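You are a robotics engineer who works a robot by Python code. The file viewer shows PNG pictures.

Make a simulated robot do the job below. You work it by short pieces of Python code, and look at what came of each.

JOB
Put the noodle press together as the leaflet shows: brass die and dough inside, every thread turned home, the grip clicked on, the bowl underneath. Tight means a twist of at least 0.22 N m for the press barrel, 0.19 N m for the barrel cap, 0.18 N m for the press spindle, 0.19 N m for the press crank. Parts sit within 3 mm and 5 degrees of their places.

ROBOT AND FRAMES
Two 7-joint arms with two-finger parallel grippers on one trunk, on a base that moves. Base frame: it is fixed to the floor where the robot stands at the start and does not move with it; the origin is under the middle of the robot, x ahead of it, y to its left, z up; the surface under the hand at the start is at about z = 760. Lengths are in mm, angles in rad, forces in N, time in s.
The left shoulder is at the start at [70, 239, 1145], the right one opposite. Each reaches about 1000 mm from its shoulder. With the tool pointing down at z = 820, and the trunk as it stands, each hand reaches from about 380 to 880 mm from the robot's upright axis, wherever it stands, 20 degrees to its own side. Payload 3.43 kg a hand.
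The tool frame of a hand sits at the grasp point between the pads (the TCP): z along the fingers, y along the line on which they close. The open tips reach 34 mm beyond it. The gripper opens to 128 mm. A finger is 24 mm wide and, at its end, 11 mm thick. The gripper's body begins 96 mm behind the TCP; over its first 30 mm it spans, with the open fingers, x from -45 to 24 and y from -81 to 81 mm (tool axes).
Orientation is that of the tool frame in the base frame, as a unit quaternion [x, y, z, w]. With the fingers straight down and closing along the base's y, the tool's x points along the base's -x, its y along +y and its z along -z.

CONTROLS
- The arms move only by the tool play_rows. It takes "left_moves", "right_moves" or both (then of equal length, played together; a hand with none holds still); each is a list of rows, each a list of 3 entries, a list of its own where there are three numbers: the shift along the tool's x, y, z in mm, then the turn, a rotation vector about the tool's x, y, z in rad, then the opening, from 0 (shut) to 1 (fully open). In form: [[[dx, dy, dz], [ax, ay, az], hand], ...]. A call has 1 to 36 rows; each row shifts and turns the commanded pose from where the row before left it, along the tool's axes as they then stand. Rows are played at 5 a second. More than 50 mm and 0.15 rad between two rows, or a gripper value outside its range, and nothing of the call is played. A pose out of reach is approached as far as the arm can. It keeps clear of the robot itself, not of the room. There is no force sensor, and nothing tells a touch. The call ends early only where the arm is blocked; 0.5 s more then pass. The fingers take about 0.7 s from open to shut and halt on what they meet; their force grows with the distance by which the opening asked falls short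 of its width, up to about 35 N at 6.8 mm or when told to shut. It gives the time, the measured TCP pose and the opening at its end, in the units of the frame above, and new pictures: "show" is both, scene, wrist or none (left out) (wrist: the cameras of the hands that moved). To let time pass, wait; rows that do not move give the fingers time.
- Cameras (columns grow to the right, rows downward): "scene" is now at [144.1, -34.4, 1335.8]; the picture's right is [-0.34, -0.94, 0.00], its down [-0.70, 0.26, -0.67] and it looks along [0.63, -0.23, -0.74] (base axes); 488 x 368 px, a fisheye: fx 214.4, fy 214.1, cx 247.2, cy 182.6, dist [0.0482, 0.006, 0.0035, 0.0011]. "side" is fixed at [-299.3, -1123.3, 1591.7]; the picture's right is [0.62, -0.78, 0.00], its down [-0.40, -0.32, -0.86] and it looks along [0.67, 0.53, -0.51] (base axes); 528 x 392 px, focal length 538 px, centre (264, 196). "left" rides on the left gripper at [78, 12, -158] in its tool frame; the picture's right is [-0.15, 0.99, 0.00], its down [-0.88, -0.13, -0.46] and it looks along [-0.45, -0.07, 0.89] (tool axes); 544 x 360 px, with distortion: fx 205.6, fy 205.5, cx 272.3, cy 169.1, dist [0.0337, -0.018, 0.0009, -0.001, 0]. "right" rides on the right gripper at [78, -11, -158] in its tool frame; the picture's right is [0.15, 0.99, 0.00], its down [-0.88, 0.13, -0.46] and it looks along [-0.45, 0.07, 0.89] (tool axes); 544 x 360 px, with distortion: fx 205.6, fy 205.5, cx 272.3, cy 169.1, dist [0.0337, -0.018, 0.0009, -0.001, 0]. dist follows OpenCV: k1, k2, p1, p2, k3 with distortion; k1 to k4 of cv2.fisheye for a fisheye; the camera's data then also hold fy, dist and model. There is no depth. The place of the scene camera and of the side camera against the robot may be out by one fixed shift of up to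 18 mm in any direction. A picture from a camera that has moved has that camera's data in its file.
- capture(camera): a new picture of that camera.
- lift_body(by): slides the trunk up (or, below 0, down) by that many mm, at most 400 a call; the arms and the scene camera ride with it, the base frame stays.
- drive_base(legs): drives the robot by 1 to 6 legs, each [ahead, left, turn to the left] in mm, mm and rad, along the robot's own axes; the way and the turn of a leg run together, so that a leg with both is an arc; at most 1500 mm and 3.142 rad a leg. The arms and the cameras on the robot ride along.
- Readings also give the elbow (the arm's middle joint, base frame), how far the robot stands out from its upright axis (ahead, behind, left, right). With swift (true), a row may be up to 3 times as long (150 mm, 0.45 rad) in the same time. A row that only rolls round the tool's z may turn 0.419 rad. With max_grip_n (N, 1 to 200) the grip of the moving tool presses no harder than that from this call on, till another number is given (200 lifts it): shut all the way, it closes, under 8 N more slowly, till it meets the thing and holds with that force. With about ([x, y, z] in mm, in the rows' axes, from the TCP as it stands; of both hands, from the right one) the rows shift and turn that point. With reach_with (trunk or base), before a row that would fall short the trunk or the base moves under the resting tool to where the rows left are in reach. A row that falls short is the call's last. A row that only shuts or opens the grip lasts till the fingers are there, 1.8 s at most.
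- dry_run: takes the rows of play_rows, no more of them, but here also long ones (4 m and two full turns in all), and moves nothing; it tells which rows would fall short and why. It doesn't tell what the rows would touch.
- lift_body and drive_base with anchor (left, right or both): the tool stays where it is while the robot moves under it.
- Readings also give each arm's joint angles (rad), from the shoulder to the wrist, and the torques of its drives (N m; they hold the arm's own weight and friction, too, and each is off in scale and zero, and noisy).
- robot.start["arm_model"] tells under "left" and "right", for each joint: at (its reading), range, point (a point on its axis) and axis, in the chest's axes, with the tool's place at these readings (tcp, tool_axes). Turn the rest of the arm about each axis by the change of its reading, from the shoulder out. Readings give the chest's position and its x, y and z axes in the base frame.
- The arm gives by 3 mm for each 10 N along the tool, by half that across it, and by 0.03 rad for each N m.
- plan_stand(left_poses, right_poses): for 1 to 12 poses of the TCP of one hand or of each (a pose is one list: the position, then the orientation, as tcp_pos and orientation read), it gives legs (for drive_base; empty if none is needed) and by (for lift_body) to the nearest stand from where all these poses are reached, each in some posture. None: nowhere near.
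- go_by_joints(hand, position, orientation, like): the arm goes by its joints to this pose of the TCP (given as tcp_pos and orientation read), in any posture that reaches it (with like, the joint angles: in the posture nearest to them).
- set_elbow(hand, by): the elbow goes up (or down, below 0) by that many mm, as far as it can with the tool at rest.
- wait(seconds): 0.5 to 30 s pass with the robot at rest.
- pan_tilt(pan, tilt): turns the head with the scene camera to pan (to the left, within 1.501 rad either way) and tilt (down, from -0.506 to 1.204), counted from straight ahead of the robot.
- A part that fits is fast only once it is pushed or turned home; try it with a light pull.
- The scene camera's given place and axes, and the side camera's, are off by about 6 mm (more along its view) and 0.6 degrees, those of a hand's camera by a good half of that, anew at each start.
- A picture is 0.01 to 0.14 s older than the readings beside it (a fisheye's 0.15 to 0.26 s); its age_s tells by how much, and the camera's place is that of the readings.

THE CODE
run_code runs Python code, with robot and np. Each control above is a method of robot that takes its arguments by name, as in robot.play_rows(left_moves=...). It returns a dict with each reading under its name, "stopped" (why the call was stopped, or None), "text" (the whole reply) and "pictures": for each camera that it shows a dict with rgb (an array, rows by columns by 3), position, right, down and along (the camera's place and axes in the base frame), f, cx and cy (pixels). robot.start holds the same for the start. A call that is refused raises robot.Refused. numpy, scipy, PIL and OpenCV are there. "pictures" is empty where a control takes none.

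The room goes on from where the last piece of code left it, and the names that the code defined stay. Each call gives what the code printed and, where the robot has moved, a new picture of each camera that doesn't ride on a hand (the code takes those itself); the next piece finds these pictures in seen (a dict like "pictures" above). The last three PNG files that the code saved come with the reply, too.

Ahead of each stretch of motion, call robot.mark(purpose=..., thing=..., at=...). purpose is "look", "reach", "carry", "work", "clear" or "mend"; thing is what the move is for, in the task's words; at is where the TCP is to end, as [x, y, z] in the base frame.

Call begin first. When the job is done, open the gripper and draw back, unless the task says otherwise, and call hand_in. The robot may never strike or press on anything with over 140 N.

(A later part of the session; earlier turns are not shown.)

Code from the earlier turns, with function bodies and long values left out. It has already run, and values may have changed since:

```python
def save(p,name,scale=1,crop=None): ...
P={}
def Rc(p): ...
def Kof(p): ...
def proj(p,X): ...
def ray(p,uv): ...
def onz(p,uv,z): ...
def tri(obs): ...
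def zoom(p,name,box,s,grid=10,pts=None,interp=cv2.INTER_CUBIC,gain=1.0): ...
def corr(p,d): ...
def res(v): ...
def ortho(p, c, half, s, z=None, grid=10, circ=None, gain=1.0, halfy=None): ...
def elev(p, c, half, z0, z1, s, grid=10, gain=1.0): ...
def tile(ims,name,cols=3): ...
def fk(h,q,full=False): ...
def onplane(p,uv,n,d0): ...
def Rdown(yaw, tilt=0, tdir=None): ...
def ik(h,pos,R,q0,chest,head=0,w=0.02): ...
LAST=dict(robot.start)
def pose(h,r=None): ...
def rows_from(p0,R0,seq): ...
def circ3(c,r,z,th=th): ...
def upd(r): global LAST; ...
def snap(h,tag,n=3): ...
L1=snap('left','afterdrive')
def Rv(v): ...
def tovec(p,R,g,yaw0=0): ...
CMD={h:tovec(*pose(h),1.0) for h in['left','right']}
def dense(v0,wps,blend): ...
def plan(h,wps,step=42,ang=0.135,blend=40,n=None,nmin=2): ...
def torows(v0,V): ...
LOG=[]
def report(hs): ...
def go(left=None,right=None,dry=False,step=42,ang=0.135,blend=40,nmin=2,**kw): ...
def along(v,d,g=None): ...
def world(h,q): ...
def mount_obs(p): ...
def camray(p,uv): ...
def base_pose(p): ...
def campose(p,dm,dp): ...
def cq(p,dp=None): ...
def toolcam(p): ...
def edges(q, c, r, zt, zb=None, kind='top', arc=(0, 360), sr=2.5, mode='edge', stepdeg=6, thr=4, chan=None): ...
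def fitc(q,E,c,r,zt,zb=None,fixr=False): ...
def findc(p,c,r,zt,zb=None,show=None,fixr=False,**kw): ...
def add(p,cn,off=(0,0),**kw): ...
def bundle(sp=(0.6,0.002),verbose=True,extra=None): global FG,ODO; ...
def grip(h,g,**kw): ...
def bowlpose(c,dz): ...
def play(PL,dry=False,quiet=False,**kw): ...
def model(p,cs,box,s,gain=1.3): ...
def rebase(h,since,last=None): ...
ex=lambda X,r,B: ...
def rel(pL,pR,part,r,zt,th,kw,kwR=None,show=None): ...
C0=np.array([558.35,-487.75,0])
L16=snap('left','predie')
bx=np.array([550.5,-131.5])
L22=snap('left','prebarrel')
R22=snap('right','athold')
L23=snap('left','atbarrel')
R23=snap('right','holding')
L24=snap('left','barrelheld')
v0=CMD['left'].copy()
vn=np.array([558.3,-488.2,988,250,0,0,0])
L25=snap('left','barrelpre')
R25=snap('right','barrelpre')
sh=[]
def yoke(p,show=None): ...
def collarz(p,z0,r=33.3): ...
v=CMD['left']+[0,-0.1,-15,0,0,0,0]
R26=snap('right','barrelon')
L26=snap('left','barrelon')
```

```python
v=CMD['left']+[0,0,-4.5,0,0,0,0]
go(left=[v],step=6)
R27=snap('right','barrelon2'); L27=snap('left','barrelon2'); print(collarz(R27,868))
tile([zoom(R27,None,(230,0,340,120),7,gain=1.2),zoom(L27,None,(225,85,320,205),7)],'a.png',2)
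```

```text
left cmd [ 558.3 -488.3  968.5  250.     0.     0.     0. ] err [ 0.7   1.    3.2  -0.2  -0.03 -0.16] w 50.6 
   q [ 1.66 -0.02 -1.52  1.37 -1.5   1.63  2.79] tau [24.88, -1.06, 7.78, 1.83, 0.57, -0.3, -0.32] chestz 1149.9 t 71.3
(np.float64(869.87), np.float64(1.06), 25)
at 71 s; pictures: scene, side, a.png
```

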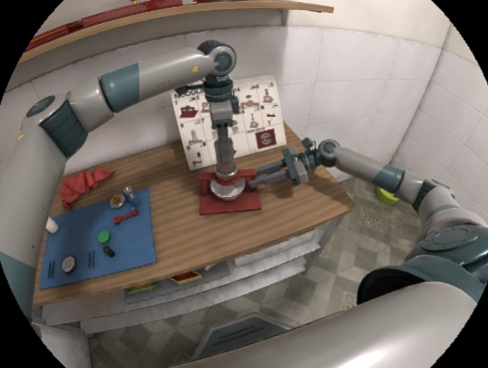

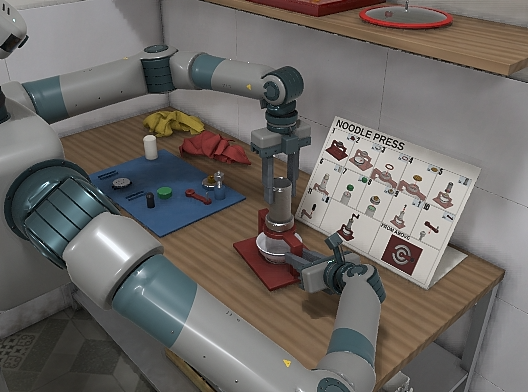

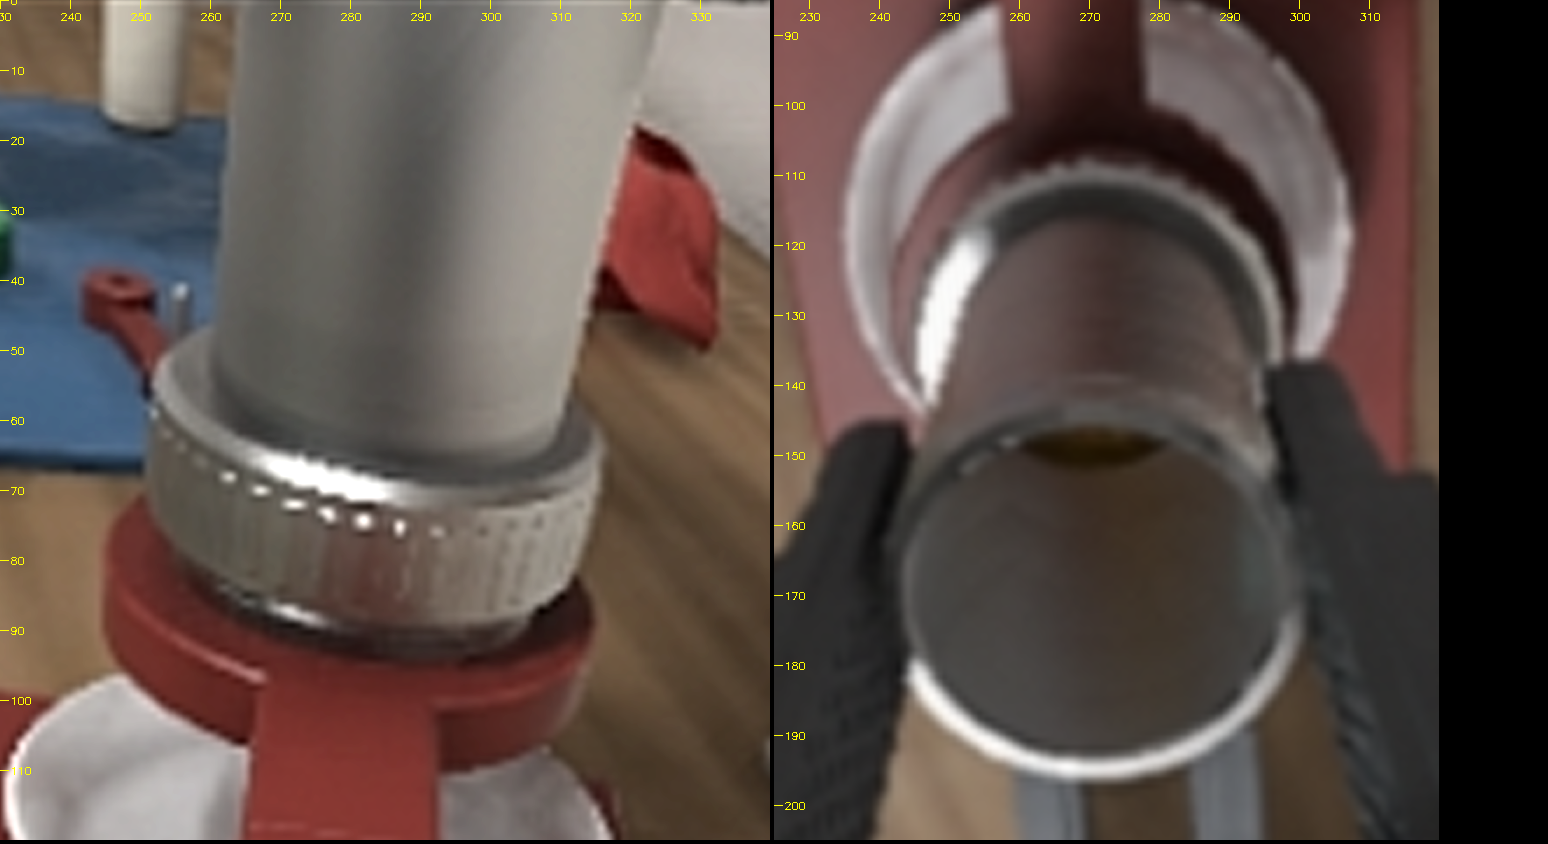

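```python
def roll(deg,h='left',rate=15,g=None,**kw):
    # turn about the tool's axis; deg<0 is clockwise from above
    n=max(1,int(np.ceil(abs(deg)/rate))); w=np.ones(n+ (1 if n>=4 else 0))
    if n>=4: w[0]=0.55; w[-1]=0.45
    v0=CMD[h].copy(); V=[]
    for u in np.cumsum(w)/w.sum():
        v=v0.copy(); v[3]+=deg*u
        if g is not None: v[6]=g
        V.append(v)
    rows=[[[0,0,0],[0,0,float(np.radians(-deg*x/w.sum()))],float(V[0][6])] for x in w]
    t=robot.dry_run(**{h+'_moves':rows})['text']
    if 'every row is in reach' not in t: raise RuntimeError(t)
    r=robot.play_rows(**{h+'_moves':rows},**kw); upd(r); CMD[h]=V[-1]; report([h])
    if r['stopped'] or 'short' in r['text']: print(r['text']); raise RuntimeError('ended early')
robot.mark(purpose='work',thing='press barrel',at=[558,-488,968])
roll(-150)
R28=snap('right','turn1'); L28=snap('left','turn1'); print(collarz(R28,868), LAST['right_joint torques'])
tile([zoom(R28,None,(230,0,340,120),7,gain=1.2),zoom(L28,None,(225,85,320,205),7)],'a.png',2)
```

```text
left cmd [ 558.3 -488.3  968.5  100.     0.     0.     0. ] err [ 0.5  -0.1   2.2   0.23 -0.01  0.16] w 50.6 
   q [ 1.63 -0.03 -1.49  1.37 -1.53  1.66  0.18] tau [25.76, -1.39, 8.3, 3.08, 0.88, 0.0, -0.46] chestz 1149.8 t 74.1
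(np.float64(868.22), np.float64(0.33), 25) [13.25, 14.88, 7.72, 2.18, 0.53, -0.47, -0.06]
at 74 s; pictures: scene, side, a.png
```

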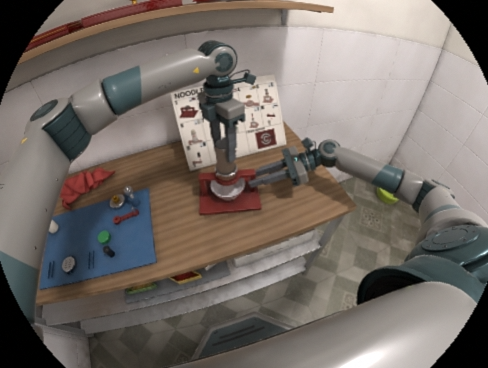

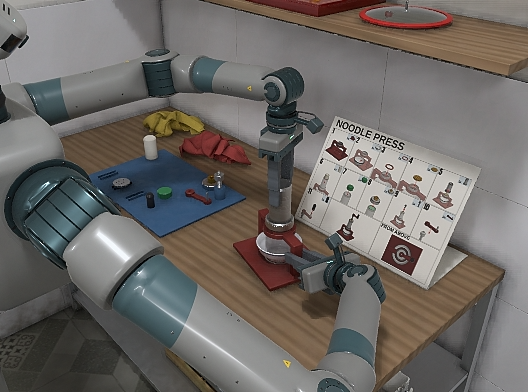

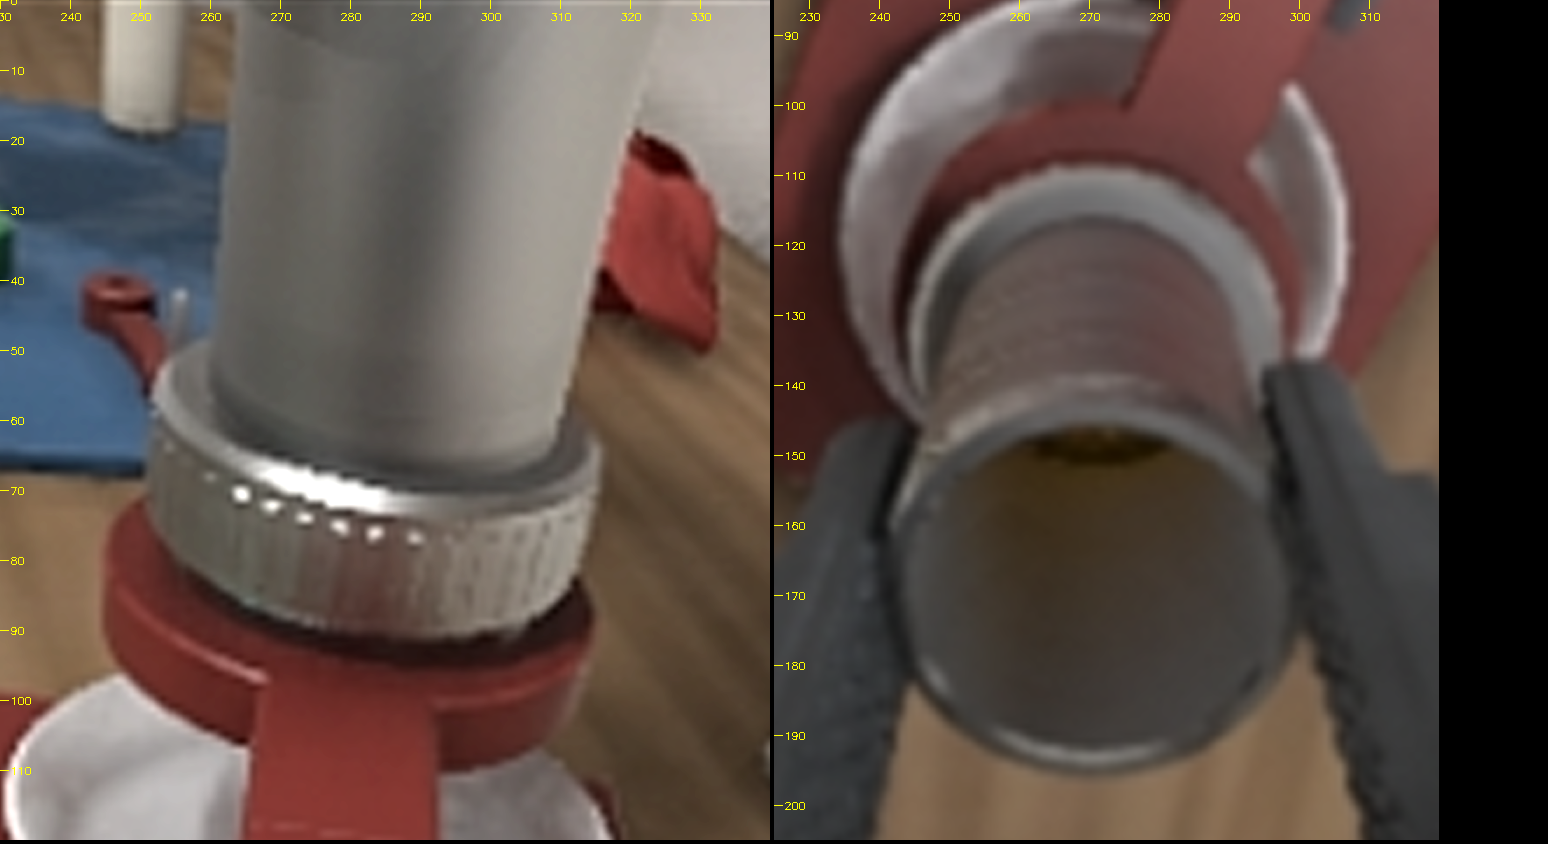

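```python
def tw(): 
    l=[x for x in LOG if x[0]=='left'][-1]; return -(l[4][6]+0.32),(l[2][3]-l[1][3])
for d in [-90,-40,-42]:
    roll(d); R29=snap('right','turn2',1); print('twist,lag',np.round(tw(),2),collarz(R29,867))
    if tw()[0]>0.35: break
L29=snap('left','turn2')
tile([zoom(R29,None,(230,0,340,120),7,gain=1.2),zoom(L29,None,(225,85,320,205),7)],'a.png',2)
```

```text
left cmd [ 558.3 -488.3  968.5   10.     0.     0.     0. ] err [ 0.9  -0.6   1.8  -0.02  0.11  0.01] w 50.6 
   q [ 1.62 -0.03 -1.48  1.38 -1.54  1.67 -1.39] tau [26.02, -1.64, 8.15, 2.22, 0.75, -0.28, -0.43] chestz 1149.8 t 76.0
twist,lag [ 0.11 -0.02] (np.float64(867.83), np.float64(0.11), 25)
left cmd [ 558.3 -488.3  968.5  -30.     0.     0.     0. ] err [ 0.9  -0.3   1.4   0.2   0.22 -0.06] w 50.6 
   q [ 1.62 -0.02 -1.48  1.38 -1.55  1.67 -2.09] tau [26.82, -1.68, 8.84, 2.2, 0.74, -0.37, -0.41] chestz 1149.8 t 77.2
twist,lag [0.09 0.2 ] (np.float64(867.52), np.float64(0.15), 25)
left cmd [ 558.3 -488.3  968.5  -72.     0.     0.     0. ] err [ 0.3   0.9   1.4   0.14  0.03 -0.16] w 50.6 
   q [ 1.62 -0.02 -1.47  1.38 -1.55  1.67 -2.82] tau [27.34, -3.06, 9.1, 2.85, 0.96, -0.74, -0.44] chestz 1149.8 t 78.4
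twist,lag [0.12 0.14] (np.float64(867.21), np.float64(0.17), 25)
at 78 s; pictures: scene, side, a.png
```

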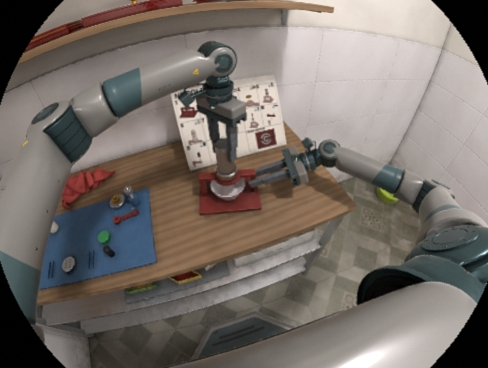

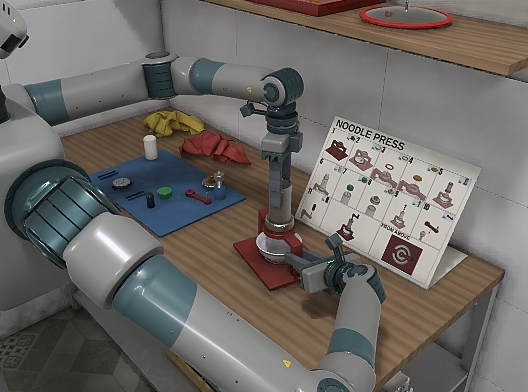

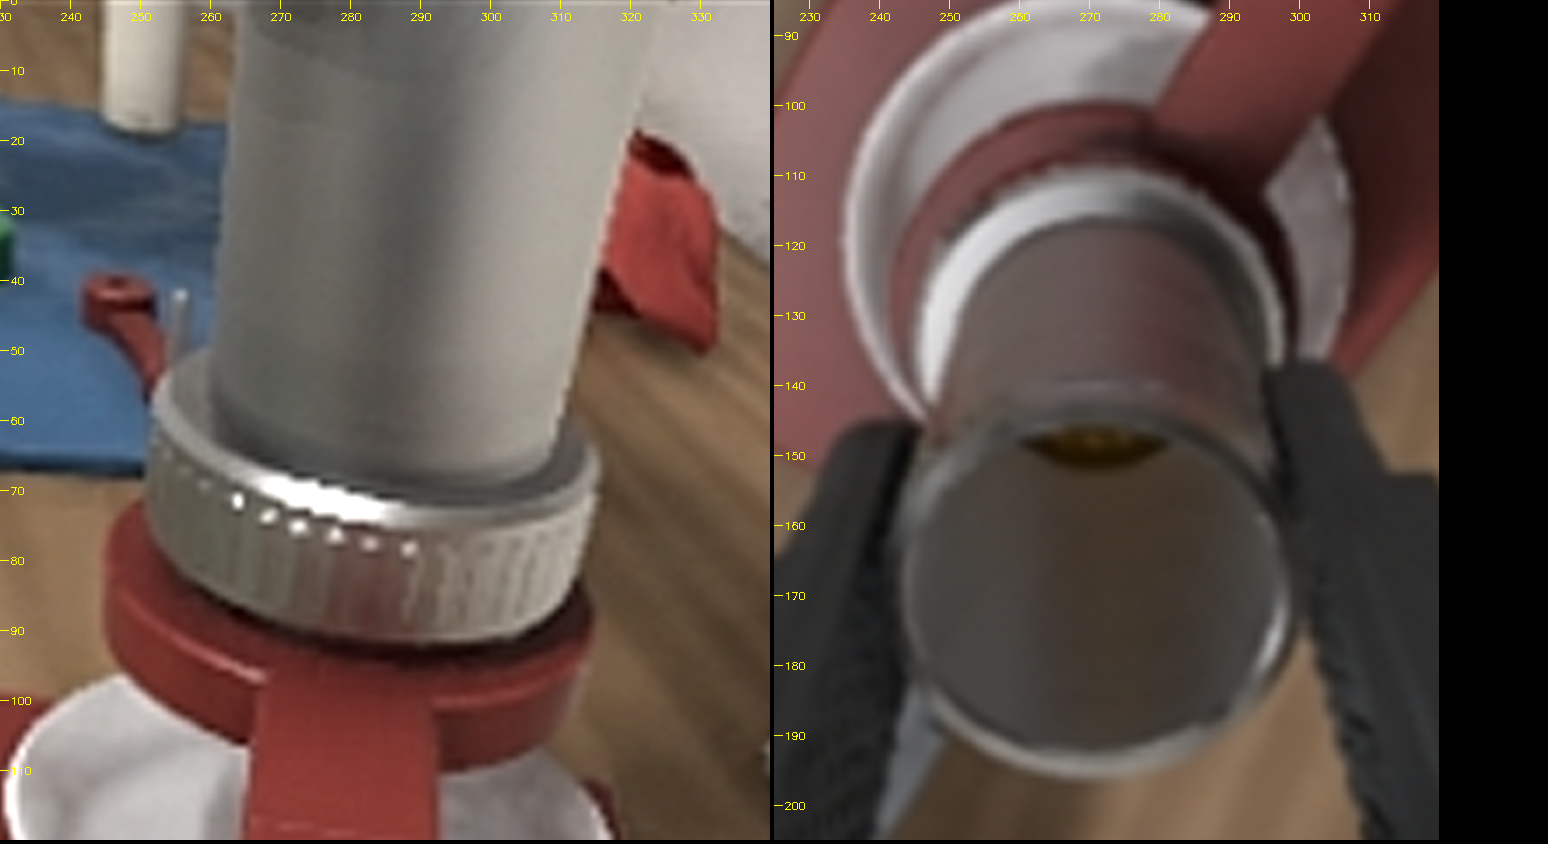

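```python
grip('left',0.53)
roll(322,rate=22)
grip('left',0,max_grip_n=15)
for d in [-45,-45,-45,-45,-45,-45,-45]:
    roll(d); R30=snap('right','turn3',1); print('twist,lag',np.round(tw(),2),collarz(R30,866.5))
    if tw()[0]>0.3: break
L30=snap('left','turn3')
tile([zoom(R30,None,(230,0,340,120),7,gain=1.2),zoom(L30,None,(225,85,320,205),7)],'a.png',2)
```

```text
left cmd [ 558.3  -488.3   968.5   -72.      0.      0.      0.53] err [-0.8  -1.3   1.6   0.07  0.    0.  ] w 67.5 
   q [ 1.62 -0.03 -1.47  1.38 -1.55  1.67 -2.82] tau [27.04, -0.55, 7.86, 1.62, 0.08, -0.21, -0.41] chestz 1149.8 t 79.0
left cmd [ 558.3  -488.3   968.5   250.      0.      0.      0.53] err [-0.1  -0.2  -0.3  -0.2   0.03  0.16] w 67.5 
   q [ 1.66 -0.02 -1.54  1.37 -1.49  1.62  2.79] tau [26.93, -0.54, 7.95, 0.74, 0.19, -0.31, -0.35] chestz 1151.3 t 82.8
left cmd [ 558.3 -488.3  968.5  250.     0.     0.     0. ] err [ 0.3  -0.4  -0.7  -0.2   0.12  0.23] w 51.4 
   q [ 1.66 -0.03 -1.54  1.37 -1.5   1.62  2.79] tau [27.76, -0.46, 9.13, 1.25, 0.79, -0.41, -0.49] chestz 1151.3 t 84.2
left cmd [ 558.3 -488.3  968.5  205.     0.     0.     0. ] err [ 0.5  -1.1   0.6  -0.04  0.2   0.16] w 51.4 
   q [ 1.65 -0.02 -1.53  1.38 -1.51  1.62  2.01] tau [27.9, -2.43, 9.26, 0.94, 0.56, -0.36, -0.41] chestz 1151.3 t 85.4
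twist,lag [ 0.09 -0.04] (np.float64(866.83), np.float64(0.12), 25)
left cmd [ 558.3 -488.3  968.5  160.     0.     0.     0. ] err [ 0.2  -0.9   0.3   0.42  0.21 -0.15] w 51.4 
   q [ 1.64 -0.02 -1.52  1.38 -1.52  1.63  1.24] tau [28.5, -2.48, 9.78, 2.61, 1.03, -0.14, -0.31] chestz 1150.6 t 86.6
twist,lag [-0.01  0.42] (np.float64(866.5), np.float64(0.1), 25)
left cmd [ 558.3 -488.3  968.5  115.     0.     0.     0. ] err [ 0.1  -0.7  -0.6  -0.09  0.03 -0.16] w 51.3 
   q [ 1.63 -0.02 -1.5   1.38 -1.53  1.64  0.44] tau [27.6, -2.69, 10.45, 3.0, 0.6, -0.49, -0.33] chestz 1150.7 t 87.8
twist,lag [ 0.01 -0.09] (np.float64(866.18), np.float64(0.11), 25)
left cmd [ 558.3 -488.3  968.5   70.     0.     0.     0. ] err [ 0.6  -0.6  -0.9  -0.04  0.    0.  ] w 51.3 
   q [ 1.63 -0.02 -1.5   1.38 -1.53  1.65 -0.34] tau [28.19, -2.0, 10.19, 3.43, 1.27, -0.06, -0.45] chestz 1150.6 t 89.0
twist,lag [ 0.13 -0.04] (np.float64(865.84), np.float64(0.09), 25)
left cmd [ 558.3 -488.3  968.5   25.     0.     0.     0. ] err [ 1.1   0.9  -2.   -0.18  0.11  0.02] w 51.3 
   q [ 1.62 -0.02 -1.49  1.38 -1.54  1.66 -1.13] tau [27.85, -3.05, 9.88, 2.41, 1.6, 0.32, -0.36] chestz 1150.6 t 90.2
twist,lag [ 0.04 -0.18] (np.float64(865.53), np.float64(0.14), 25)
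left cmd [ 558.3 -488.3  968.5  -20.     0.     0.     0. ] err [ 1.1   0.4  -2.3  -0.04  0.11 -0.02] w 51.3 
   q [ 1.62 -0.02 -1.48  1.38 -1.55  1.66 -1.91] tau [28.32, -2.72, 9.95, 3.2, 1.32, 0.1, -0.45] chestz 1150.6 t 91.4
twist,lag [ 0.13 -0.04] (np.float64(865.21), np.float64(0.15), 25)
left cmd [ 558.3 -488.3  968.5  -65.     0.     0.     0. ] err [ 0.4  -1.6  -2.   -0.25  0.13 -0.22] w 51.3 
   q [ 1.61 -0.02 -1.48  1.38 -1.55  1.66 -2.7 ] tau [29.09, -1.46, 9.52, 2.0, 1.02, 0.63, -0.35] chestz 1150.6 t 92.6
twist,lag [ 0.03 -0.25] (np.float64(864.79), np.float64(0.16), 25)
at 93 s; pictures: scene, side, a.png
```

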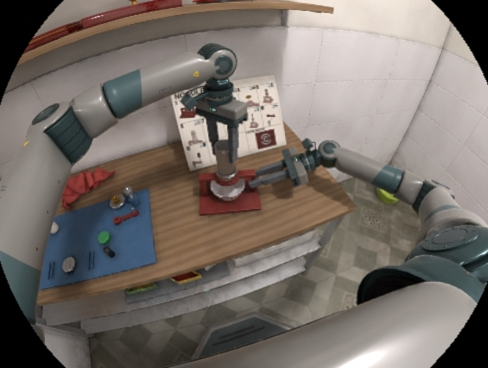

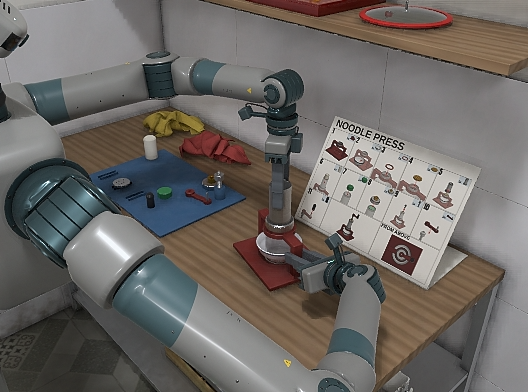

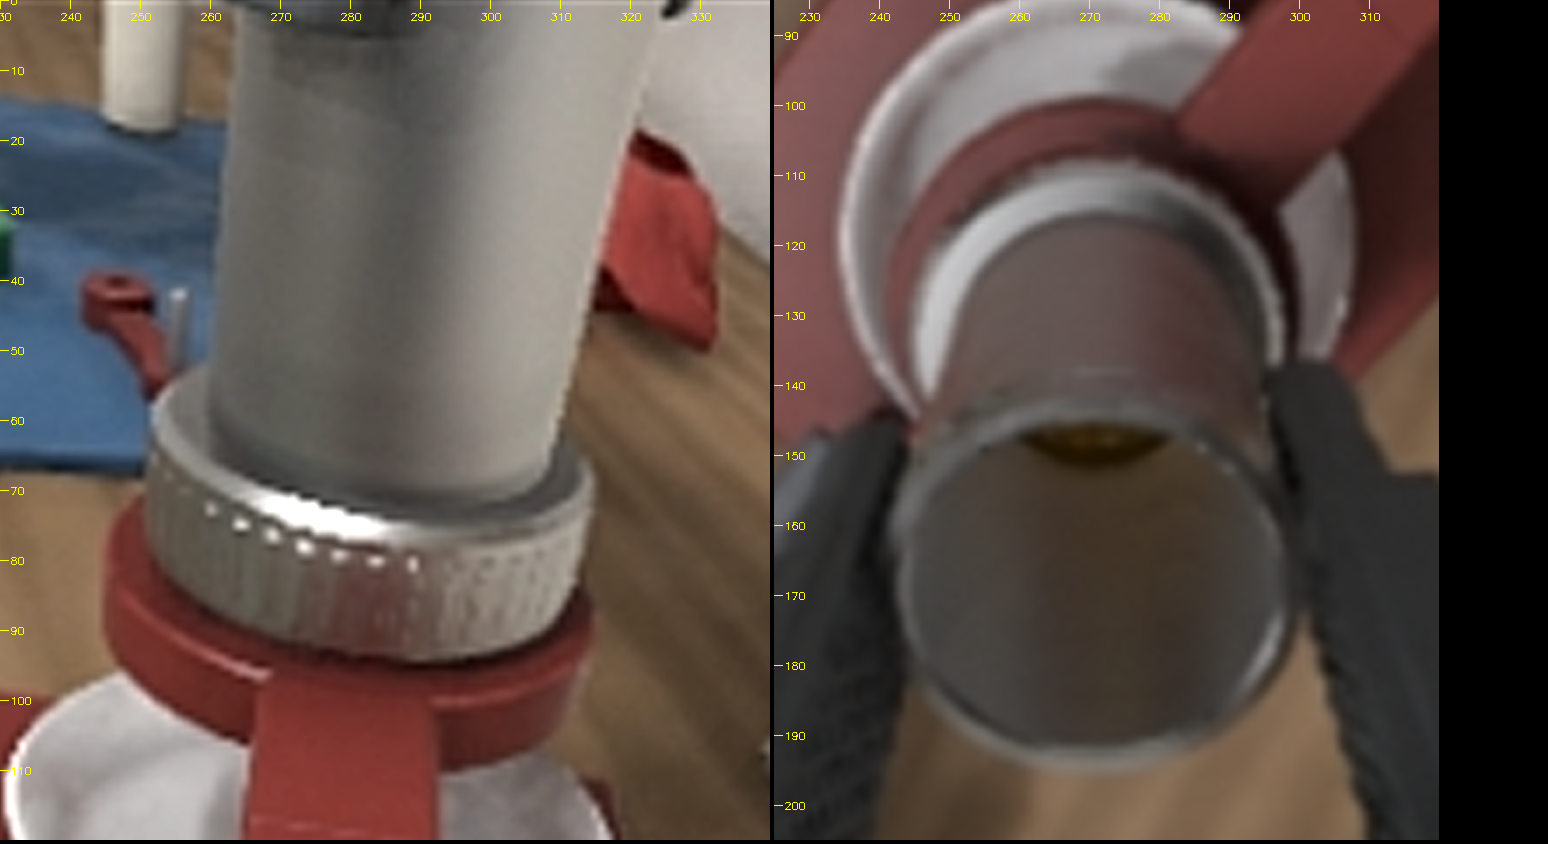

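```python
grip('left',0.53)
roll(315,rate=22)
grip('left',0,max_grip_n=15)
for d in [-45,-45,-45,-45,-45,-45,-45]:
    roll(d); R30=snap('right','turn4',1); print('twist,lag',np.round(tw(),2),collarz(R30,864))
    if tw()[0]>0.3: break
L30=snap('left','turn4')
tile([zoom(R30,None,(230,0,340,120),7,gain=1.2),zoom(L30,None,(225,85,320,205),7)],'a.png',2)
```

```text
left cmd [ 558.3  -488.3   968.5   -65.      0.      0.      0.53] err [ 1.6   1.1  -0.2  -0.35  0.    0.  ] w 68.2 
   q [ 1.62 -0.02 -1.48  1.38 -1.55  1.66 -2.7 ] tau [26.78, -0.53, 8.71, 2.31, 0.14, -0.16, -0.33] chestz 1152.2 t 93.4
left cmd [ 558.3  -488.3   968.5   250.      0.      0.      0.53] err [ 0.   -0.3   0.9   0.21 -0.04  0.25] w 68.2 
   q [ 1.67 -0.02 -1.55  1.37 -1.48  1.61  2.8 ] tau [27.26, 0.02, 7.65, 0.97, 0.21, -0.13, -0.28] chestz 1149.7 t 97.2
left cmd [ 558.3 -488.3  968.5  250.     0.     0.     0. ] err [-0.3   0.3  -0.1  -0.2   0.03  0.16] w 51.2 
   q [ 1.67 -0.02 -1.55  1.38 -1.48  1.61  2.79] tau [27.52, 0.91, 9.42, 2.51, 0.85, 0.38, -0.29] chestz 1149.7 t 98.7
left cmd [ 558.3 -488.3  968.5  205.     0.     0.     0. ] err [-0.4   0.4  -0.5   0.18  0.11  0.02] w 51.2 
   q [ 1.66 -0.02 -1.54  1.38 -1.5   1.62  2.02] tau [26.2, -0.36, 9.07, 3.0, 1.3, 0.26, -0.47] chestz 1150.1 t 99.9
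twist,lag [0.15 0.18] (np.float64(864.54), np.float64(0.16), 25)
left cmd [ 558.3 -488.3  968.5  160.     0.     0.     0. ] err [-0.6   1.4   0.6   0.77  0.11 -0.02] w 50.7 
   q [ 1.65 -0.02 -1.52  1.38 -1.51  1.63  1.24] tau [29.14, 0.27, 9.35, 0.36, -0.5, -0.2, -0.76] chestz 1150.2 t 101.3
twist,lag [0.44 0.77] (np.float64(864.32), np.float64(0.15), 25)
at 101 s; pictures: scene, side, a.png
```

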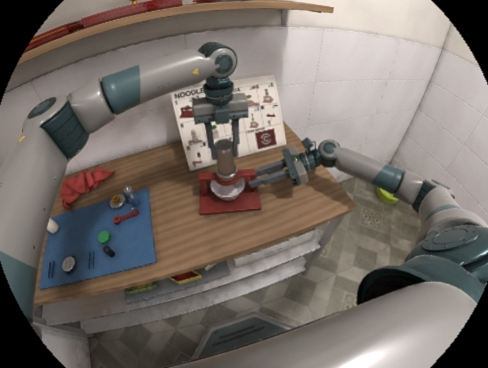

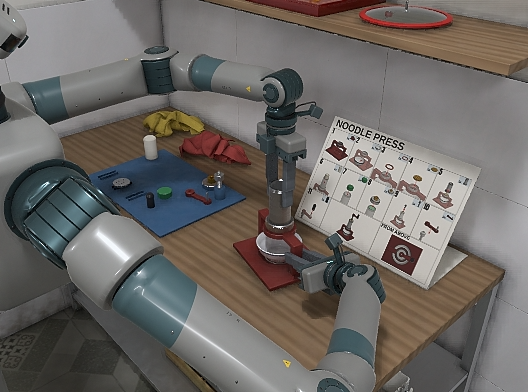

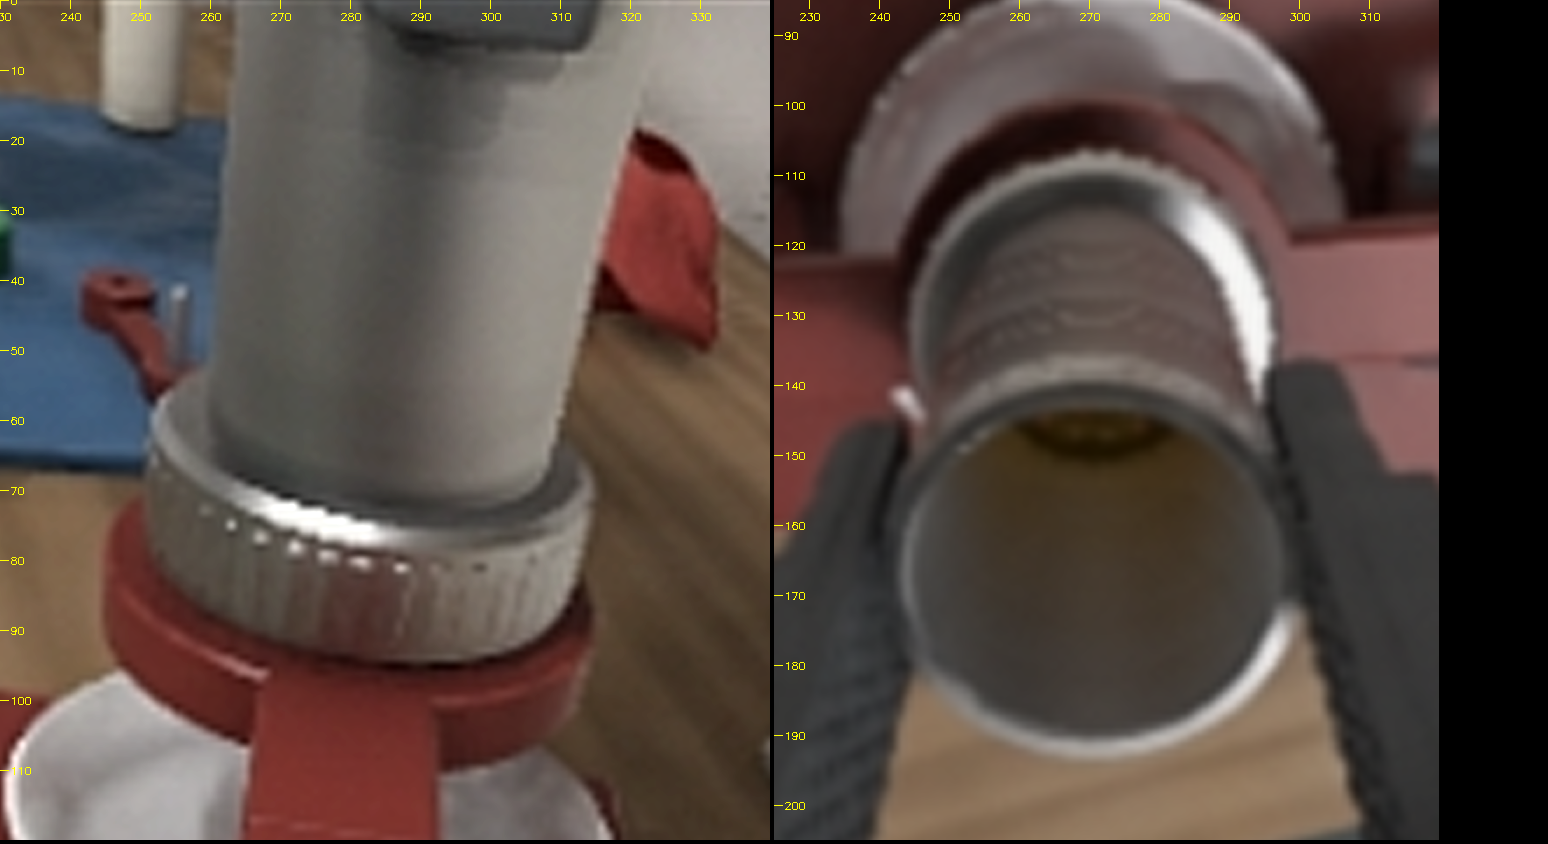

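```python
robot.mark(purpose='clear',thing='press barrel',at=[558,-488,1035])
grip('left',0.53)
L31=snap('left','barrelfree'); R31=snap('right','barrelfree'); print(collarz(R31,864))
sh=[]
for z in [976,978,980]: print(z,findc(L31,C0,25.7,z,arc=[(105,255)],mode='edge',sr=2,show=sh)[1:])
print('yoke',yoke(L31),L31['bp'][0])
v0=CMD['left'].copy(); vdp=np.array([732.6,174.6,900,150,0,0,0.45])
go(left=[v0+[0,0,52,0,0,0,0]],step=30,quiet=True) if False else None
robot.mark(purpose='reach',thing='dough',at=[733,175,863])
go(left=[v0+[0,0,85,0,0,0,0],np.array([610,-250,1040,157,0,0,0.5]),np.array([725,150,950,150,0,0,0.45]),vdp],blend=[30,80,60])
L32=snap('left','predough'); save(L32,'a.png',2); tile(sh,'b.png')
```

```text
left cmd [ 558.3  -488.3   968.5   160.      0.      0.      0.53] err [-0.7  -0.1   1.2  -0.17  0.09 -0.13] w 68.0 
   q [ 1.65 -0.02 -1.52  1.38 -1.51  1.63  1.22] tau [27.65, -0.76, 8.5, 1.12, 0.11, -0.19, -0.41] chestz 1150.3 t 102.0
(np.float64(864.32), np.float64(0.28), 25)
976 (array([ 558.257, -489.34 ,   25.689]), np.float64(0.07777268689832686))
978 (array([ 559.158, -489.864,   25.388]), np.float64(0.08715556092524124))
980 (array([ 564.675, -489.915,   29.402]), np.float64(0.20006871541390436))
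yoke [ 558.283 -489.328] [ 558.08  -488.707  969.891]
left cmd [732.6  174.6  900.   150.     0.     0.     0.45] err [-0.5  -0.3   0.1  -0.27  0.19 -0.17] w 58.3 
   q [ 1.5   1.06 -1.48  1.29 -1.61  1.58 -0.13] tau [22.18, 1.18, 8.45, 2.73, 0.08, -0.27, -0.25] chestz 1148.1 t 107.2
at 107 s; pictures: scene, side, a.png, b.png
```

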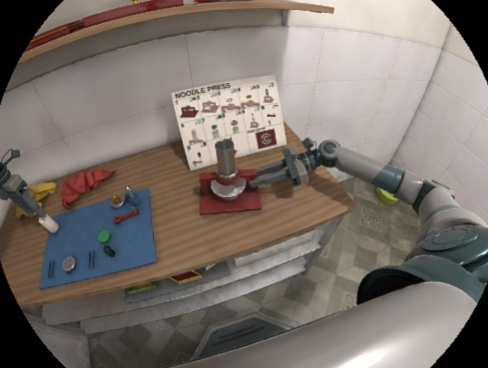

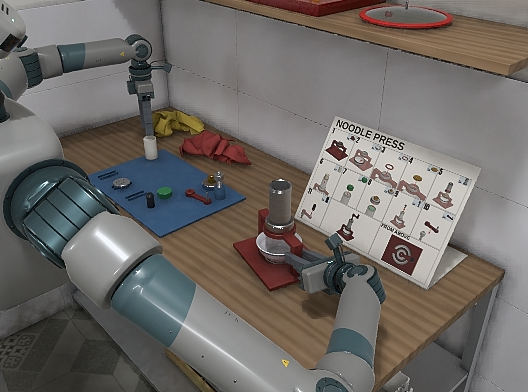

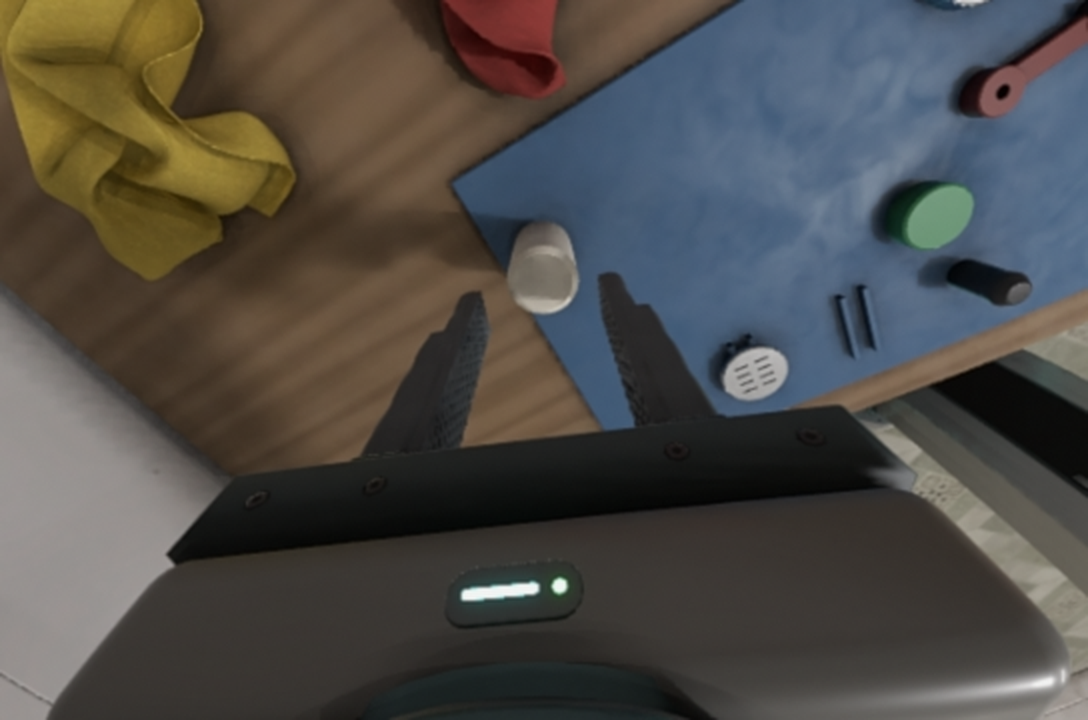

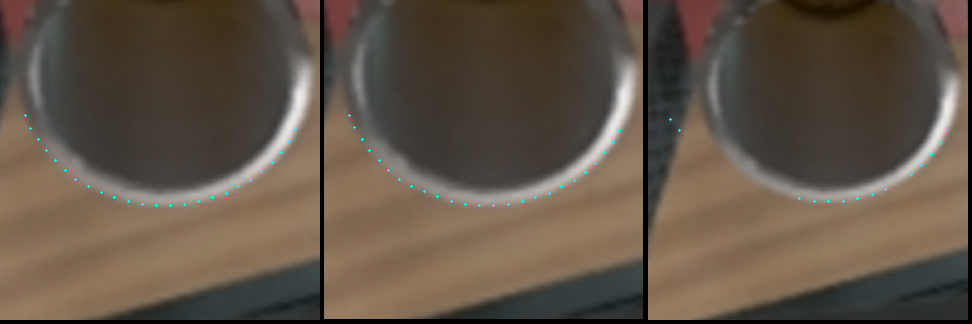

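```python
sh=[]
dc=np.array([732.6,174.6])
print(findc(L32,dc,19.5,838,arc=[(80,280)],mode='down',sr=2.5,show=sh)[1:], findc(L32,dc,19.5,769,arc=[(-75,75)],mode='down',sr=2.5,show=sh,chan=(1,0,0))[1:],L32['bp'][0])
for p in [P['left'],L1]: print(findc(p,dc,19.5,838,arc=[(100,280)],mode='down',sr=2.5,show=sh)[1:], findc(p,dc,19.5,769,arc=[(-75,75)],mode='down',sr=2.5,show=sh,chan=(1,0,0))[1:])
print(findc(L16,dc,19.5,769,arc=[(-70,70)],mode='down',sr=2.5,show=sh,chan=(1,0,0))[1:])
print(findc(L22,dc,19.5,769,arc=[(-70,70)],mode='down',sr=2.5,show=sh,chan=(1,0,0))[1:])
tile(sh,'a.png',4)
```

```text
(array([733.937, 173.259,  20.527]), np.float64(0.09312747730698986)) (array([733.441, 174.281,  21.246]), np.float64(0.14624620588475376)) [731.846 175.395 900.519]
(array([736.364, 175.158,  19.55 ]), np.float64(0.1021591419671194)) (array([734.769, 173.499,  19.666]), np.float64(0.007432641198936204))
(array([735.684, 174.813,  19.661]), np.float64(0.09909712229651305)) (array([734.6  , 173.336,  19.385]), np.float64(0.002852703103429197))
(array([736.76 , 173.218,  20.856]), np.float64(0.021455971720456646))
(array([734.341, 175.67 ,  19.757]), np.float64(0.05538807736046217))
at 107 s; pictures: a.png
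```

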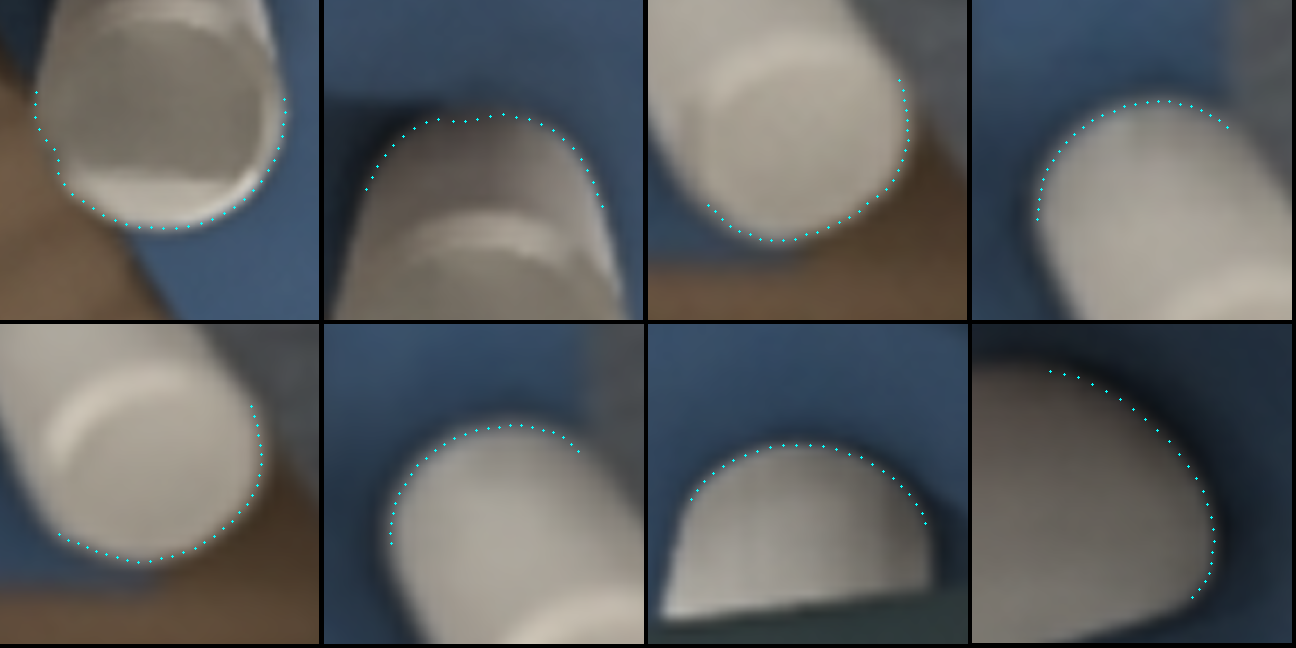

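```python
vd=np.array([734.6,173.1,861,150,0,0,0.42])
go(left=[vd],step=16)
L33=snap('left','atdough')
a=findc(L33,vd,20.3,838,arc=[(100,260)],mode='down',sr=2.5,fixr=True)[1]; print(a,L33['bp'][0])
assert np.hypot(*(a[:2]-L33['bp'][0][:2]))<3
grip('left',0,max_grip_n=10)
L34=snap('left','doughheld')
assert 34<LAST['left_width']<43
v0=CMD['left'].copy(); vn=np.array([558.5,-488.9,1082,156.2,0,0,0])
robot.mark(purpose='carry',thing='dough',at=[558,-489,1012])
go(left=[v0+[-3,-3,70,0,0,0,0],np.array([630,-130,1050,152,0,0,0]),np.array([566,-400,1105,156,0,0,0]),np.array([558.5,-485,1102,156.2,0,0,0]),vn],blend=[40,90,50,15])
L35=snap('left','doughpre'); S35=snap('side','doughpre'); C35=snap('scene','doughpre')
tile([zoom(L34,None,(225,85,320,205),6,gain=1.2),zoom(L35,None,(225,85,320,205),6,gain=1.2),zoom(S35,None,(255,130,305,215),8.4,gain=1.3),zoom(C35,None,(200,95,250,175),9,gain=1.2)],'a.png',2)
```

```text
left cmd [734.6  173.1  861.   150.     0.     0.     0.42] err [-1.2   1.8   1.4  -0.38 -0.28 -0.16] w 54.0 
   q [ 1.45  1.05 -1.52  1.27 -1.61  1.5  -0.14] tau [21.19, 2.36, 7.65, 2.3, 0.08, -0.37, -0.28] chestz 1151.5 t 109.3
[731.974 174.362  20.3  ] [733.288 175.011 862.542]
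left cmd [734.6 173.1 861.  150.    0.    0.    0. ] err [-0.9   1.2   0.9  -0.38 -0.05  0.25] w 40.5 
   q [ 1.45  1.05 -1.52  1.28 -1.61  1.5  -0.13] tau [23.21, 1.56, 8.05, 2.22, 0.09, -0.18, -0.34] chestz 1151.5 t 110.8
left cmd [ 558.5 -488.9 1082.   156.2    0.     0.     0. ] err [-0.6  -0.7  -0.2  -0.21  0.02  0.11] w 40.5 
   q [ 1.86 -0.05 -1.5   1.27 -1.32  1.71  1.1 ] tau [26.97, 3.48, 8.1, -0.68, 0.05, -0.34, -0.34] chestz 1144.4 t 115.6
at 116 s; pictures: scene, side, a.png
```

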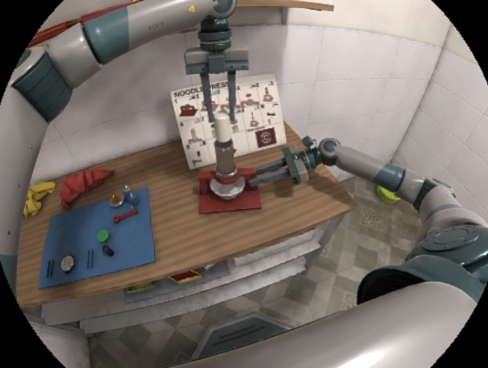

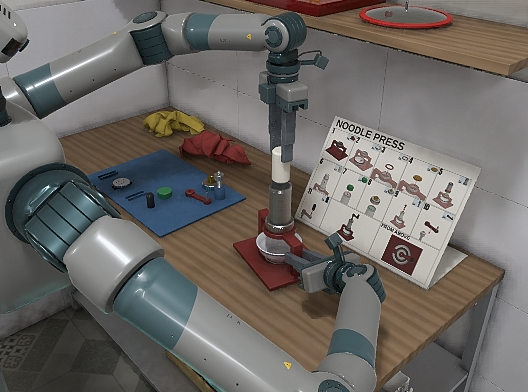

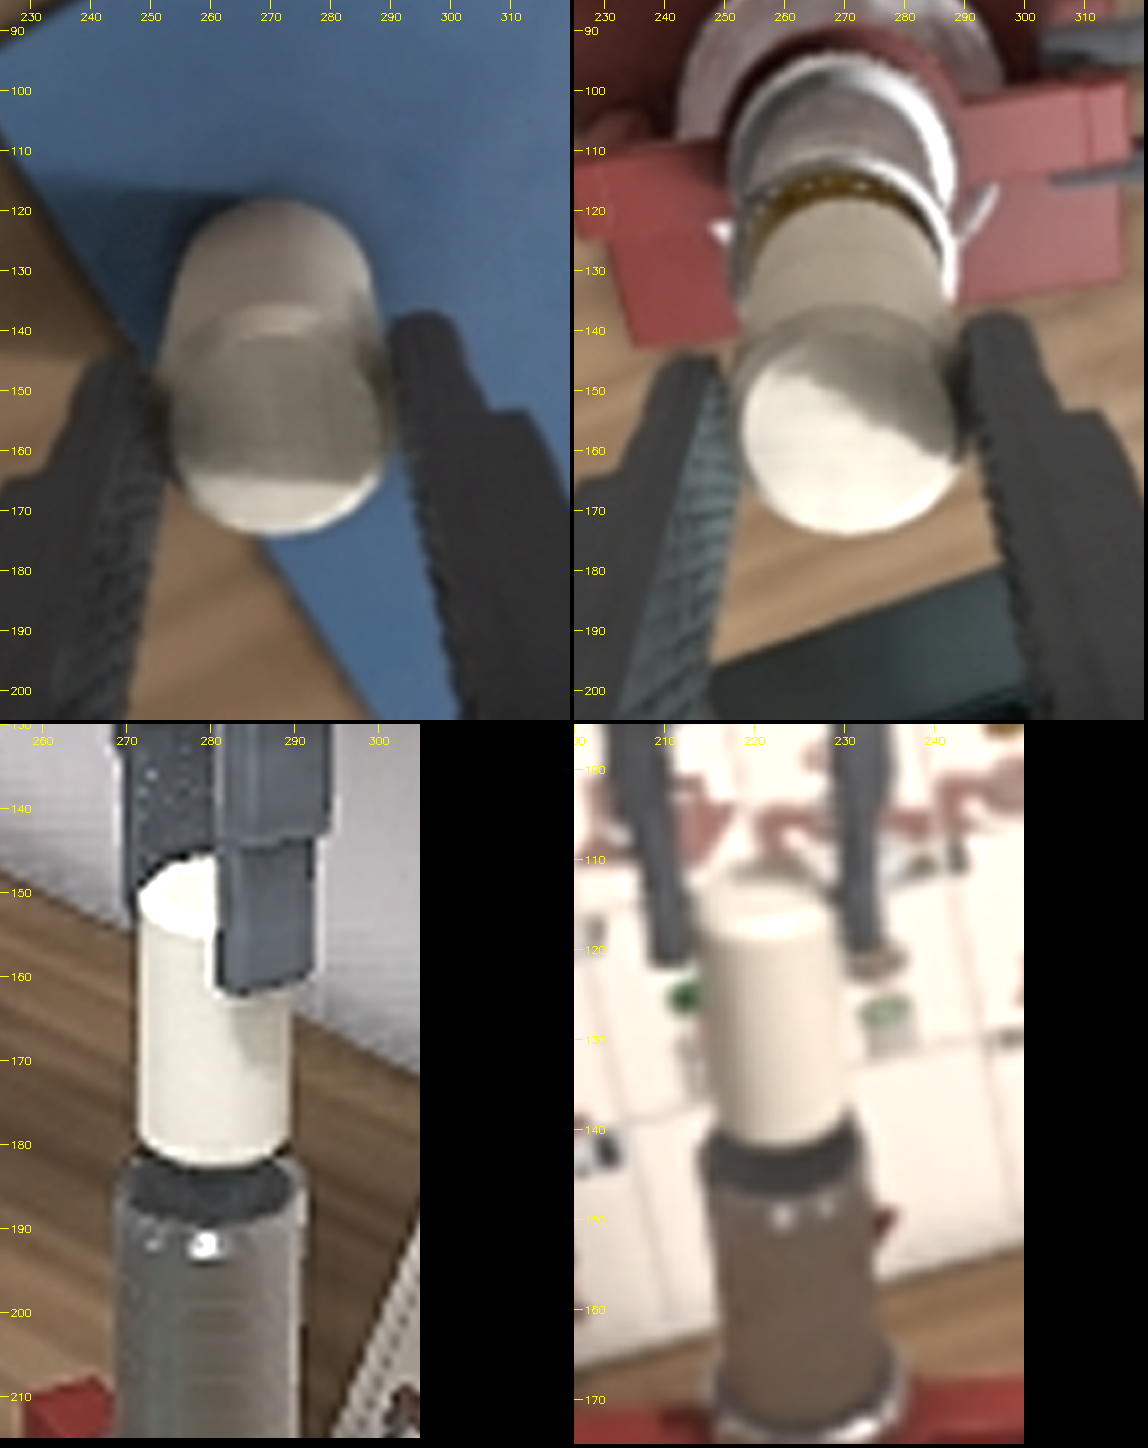

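```python
sh=[]
b=findc(L35,C0,22.5,976,arc=[(-75,75)],mode='up',sr=2,show=sh,fixr=True)[1]; y=yoke(L35,sh)
d1=findc(L35,C0,20.2,990,arc=[(-70,70)],mode='down',sr=2,show=sh,fixr=True)[1]; d2=findc(L35,C0,20.2,1058,arc=[(110,250)],mode='down',sr=2,show=sh,fixr=True)[1]
print('bore',b,'yoke',y,'dough foot',d1,'top',d2,'tcp',L35['bp'][0]); tile(sh,'a.png',4)
```

```text
bore [ 559.589 -489.421   22.5  ] yoke [ 559.575 -488.124] dough foot [ 558.977 -489.937   20.2  ] top [ 556.858 -489.781   20.2  ] tcp [ 557.684 -490.034 1081.862]
at 116 s; pictures: a.png
```

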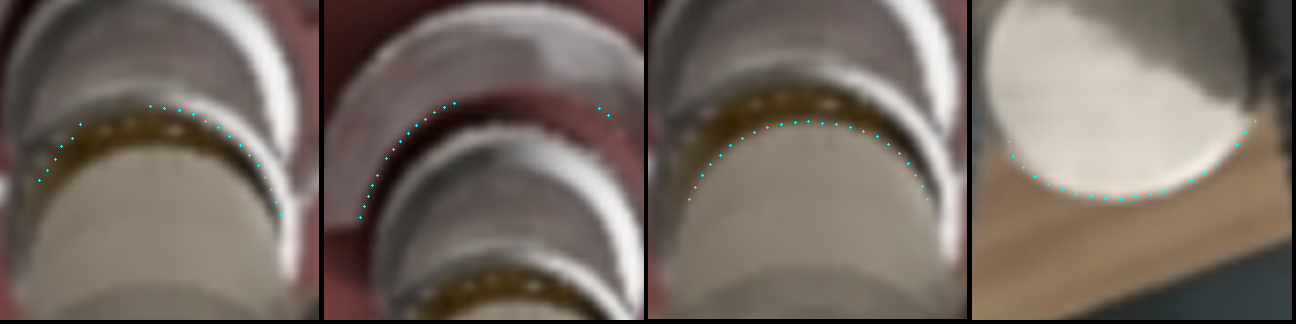

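```python
v0=CMD['left'].copy(); v1=v0+[1.1,0.6,-14,0,0,0,0]; v2=v1.copy(); v2[2]=1012
go(left=[v1,v2],step=14,blend=3)
L36=snap('left','doughdown')
assert abs(LOG[-1][2][2]-1012)<3
robot.mark(purpose='clear',thing='dough',at=[559,-488,1050])
grip('left',0.44)
L37=snap('left','doughin')
tile([zoom(L36,None,(225,85,320,205),6,gain=1.2),zoom(L37,None,(225,85,320,205),6,gain=1.2)],'a.png',2)
sh=[]
print(findc(L37,C0,25.7,976,arc=[(105,255)],mode='edge',sr=2,show=sh)[1:],yoke(L37),L37['bp'][0])
```

```text
left cmd [ 559.6 -488.3 1012.   156.2    0.     0.     0. ] err [-0.8  -0.    0.2  -0.21  0.02  0.11] w 40.5 
   q [ 1.77 -0.03 -1.56  1.34 -1.39  1.62  1.13] tau [28.36, 2.78, 9.16, 0.8, 0.17, -0.23, -0.29] chestz 1144.4 t 118.1
left cmd [ 559.6  -488.3  1012.    156.2     0.      0.      0.44] err [-1.    1.7   1.4  -0.21 -0.09  0.14] w 55.8 
   q [ 1.77 -0.03 -1.56  1.34 -1.38  1.62  1.13] tau [26.63, 1.57, 7.77, 0.53, 0.08, -0.28, -0.43] chestz 1144.4 t 118.7
(array([ 558.757, -487.807,   26.106]), np.float64(0.06642514241591048)) [ 558.32  -487.037] [ 558.453 -486.98  1013.498]
at 119 s; pictures: scene, side, a.png
```

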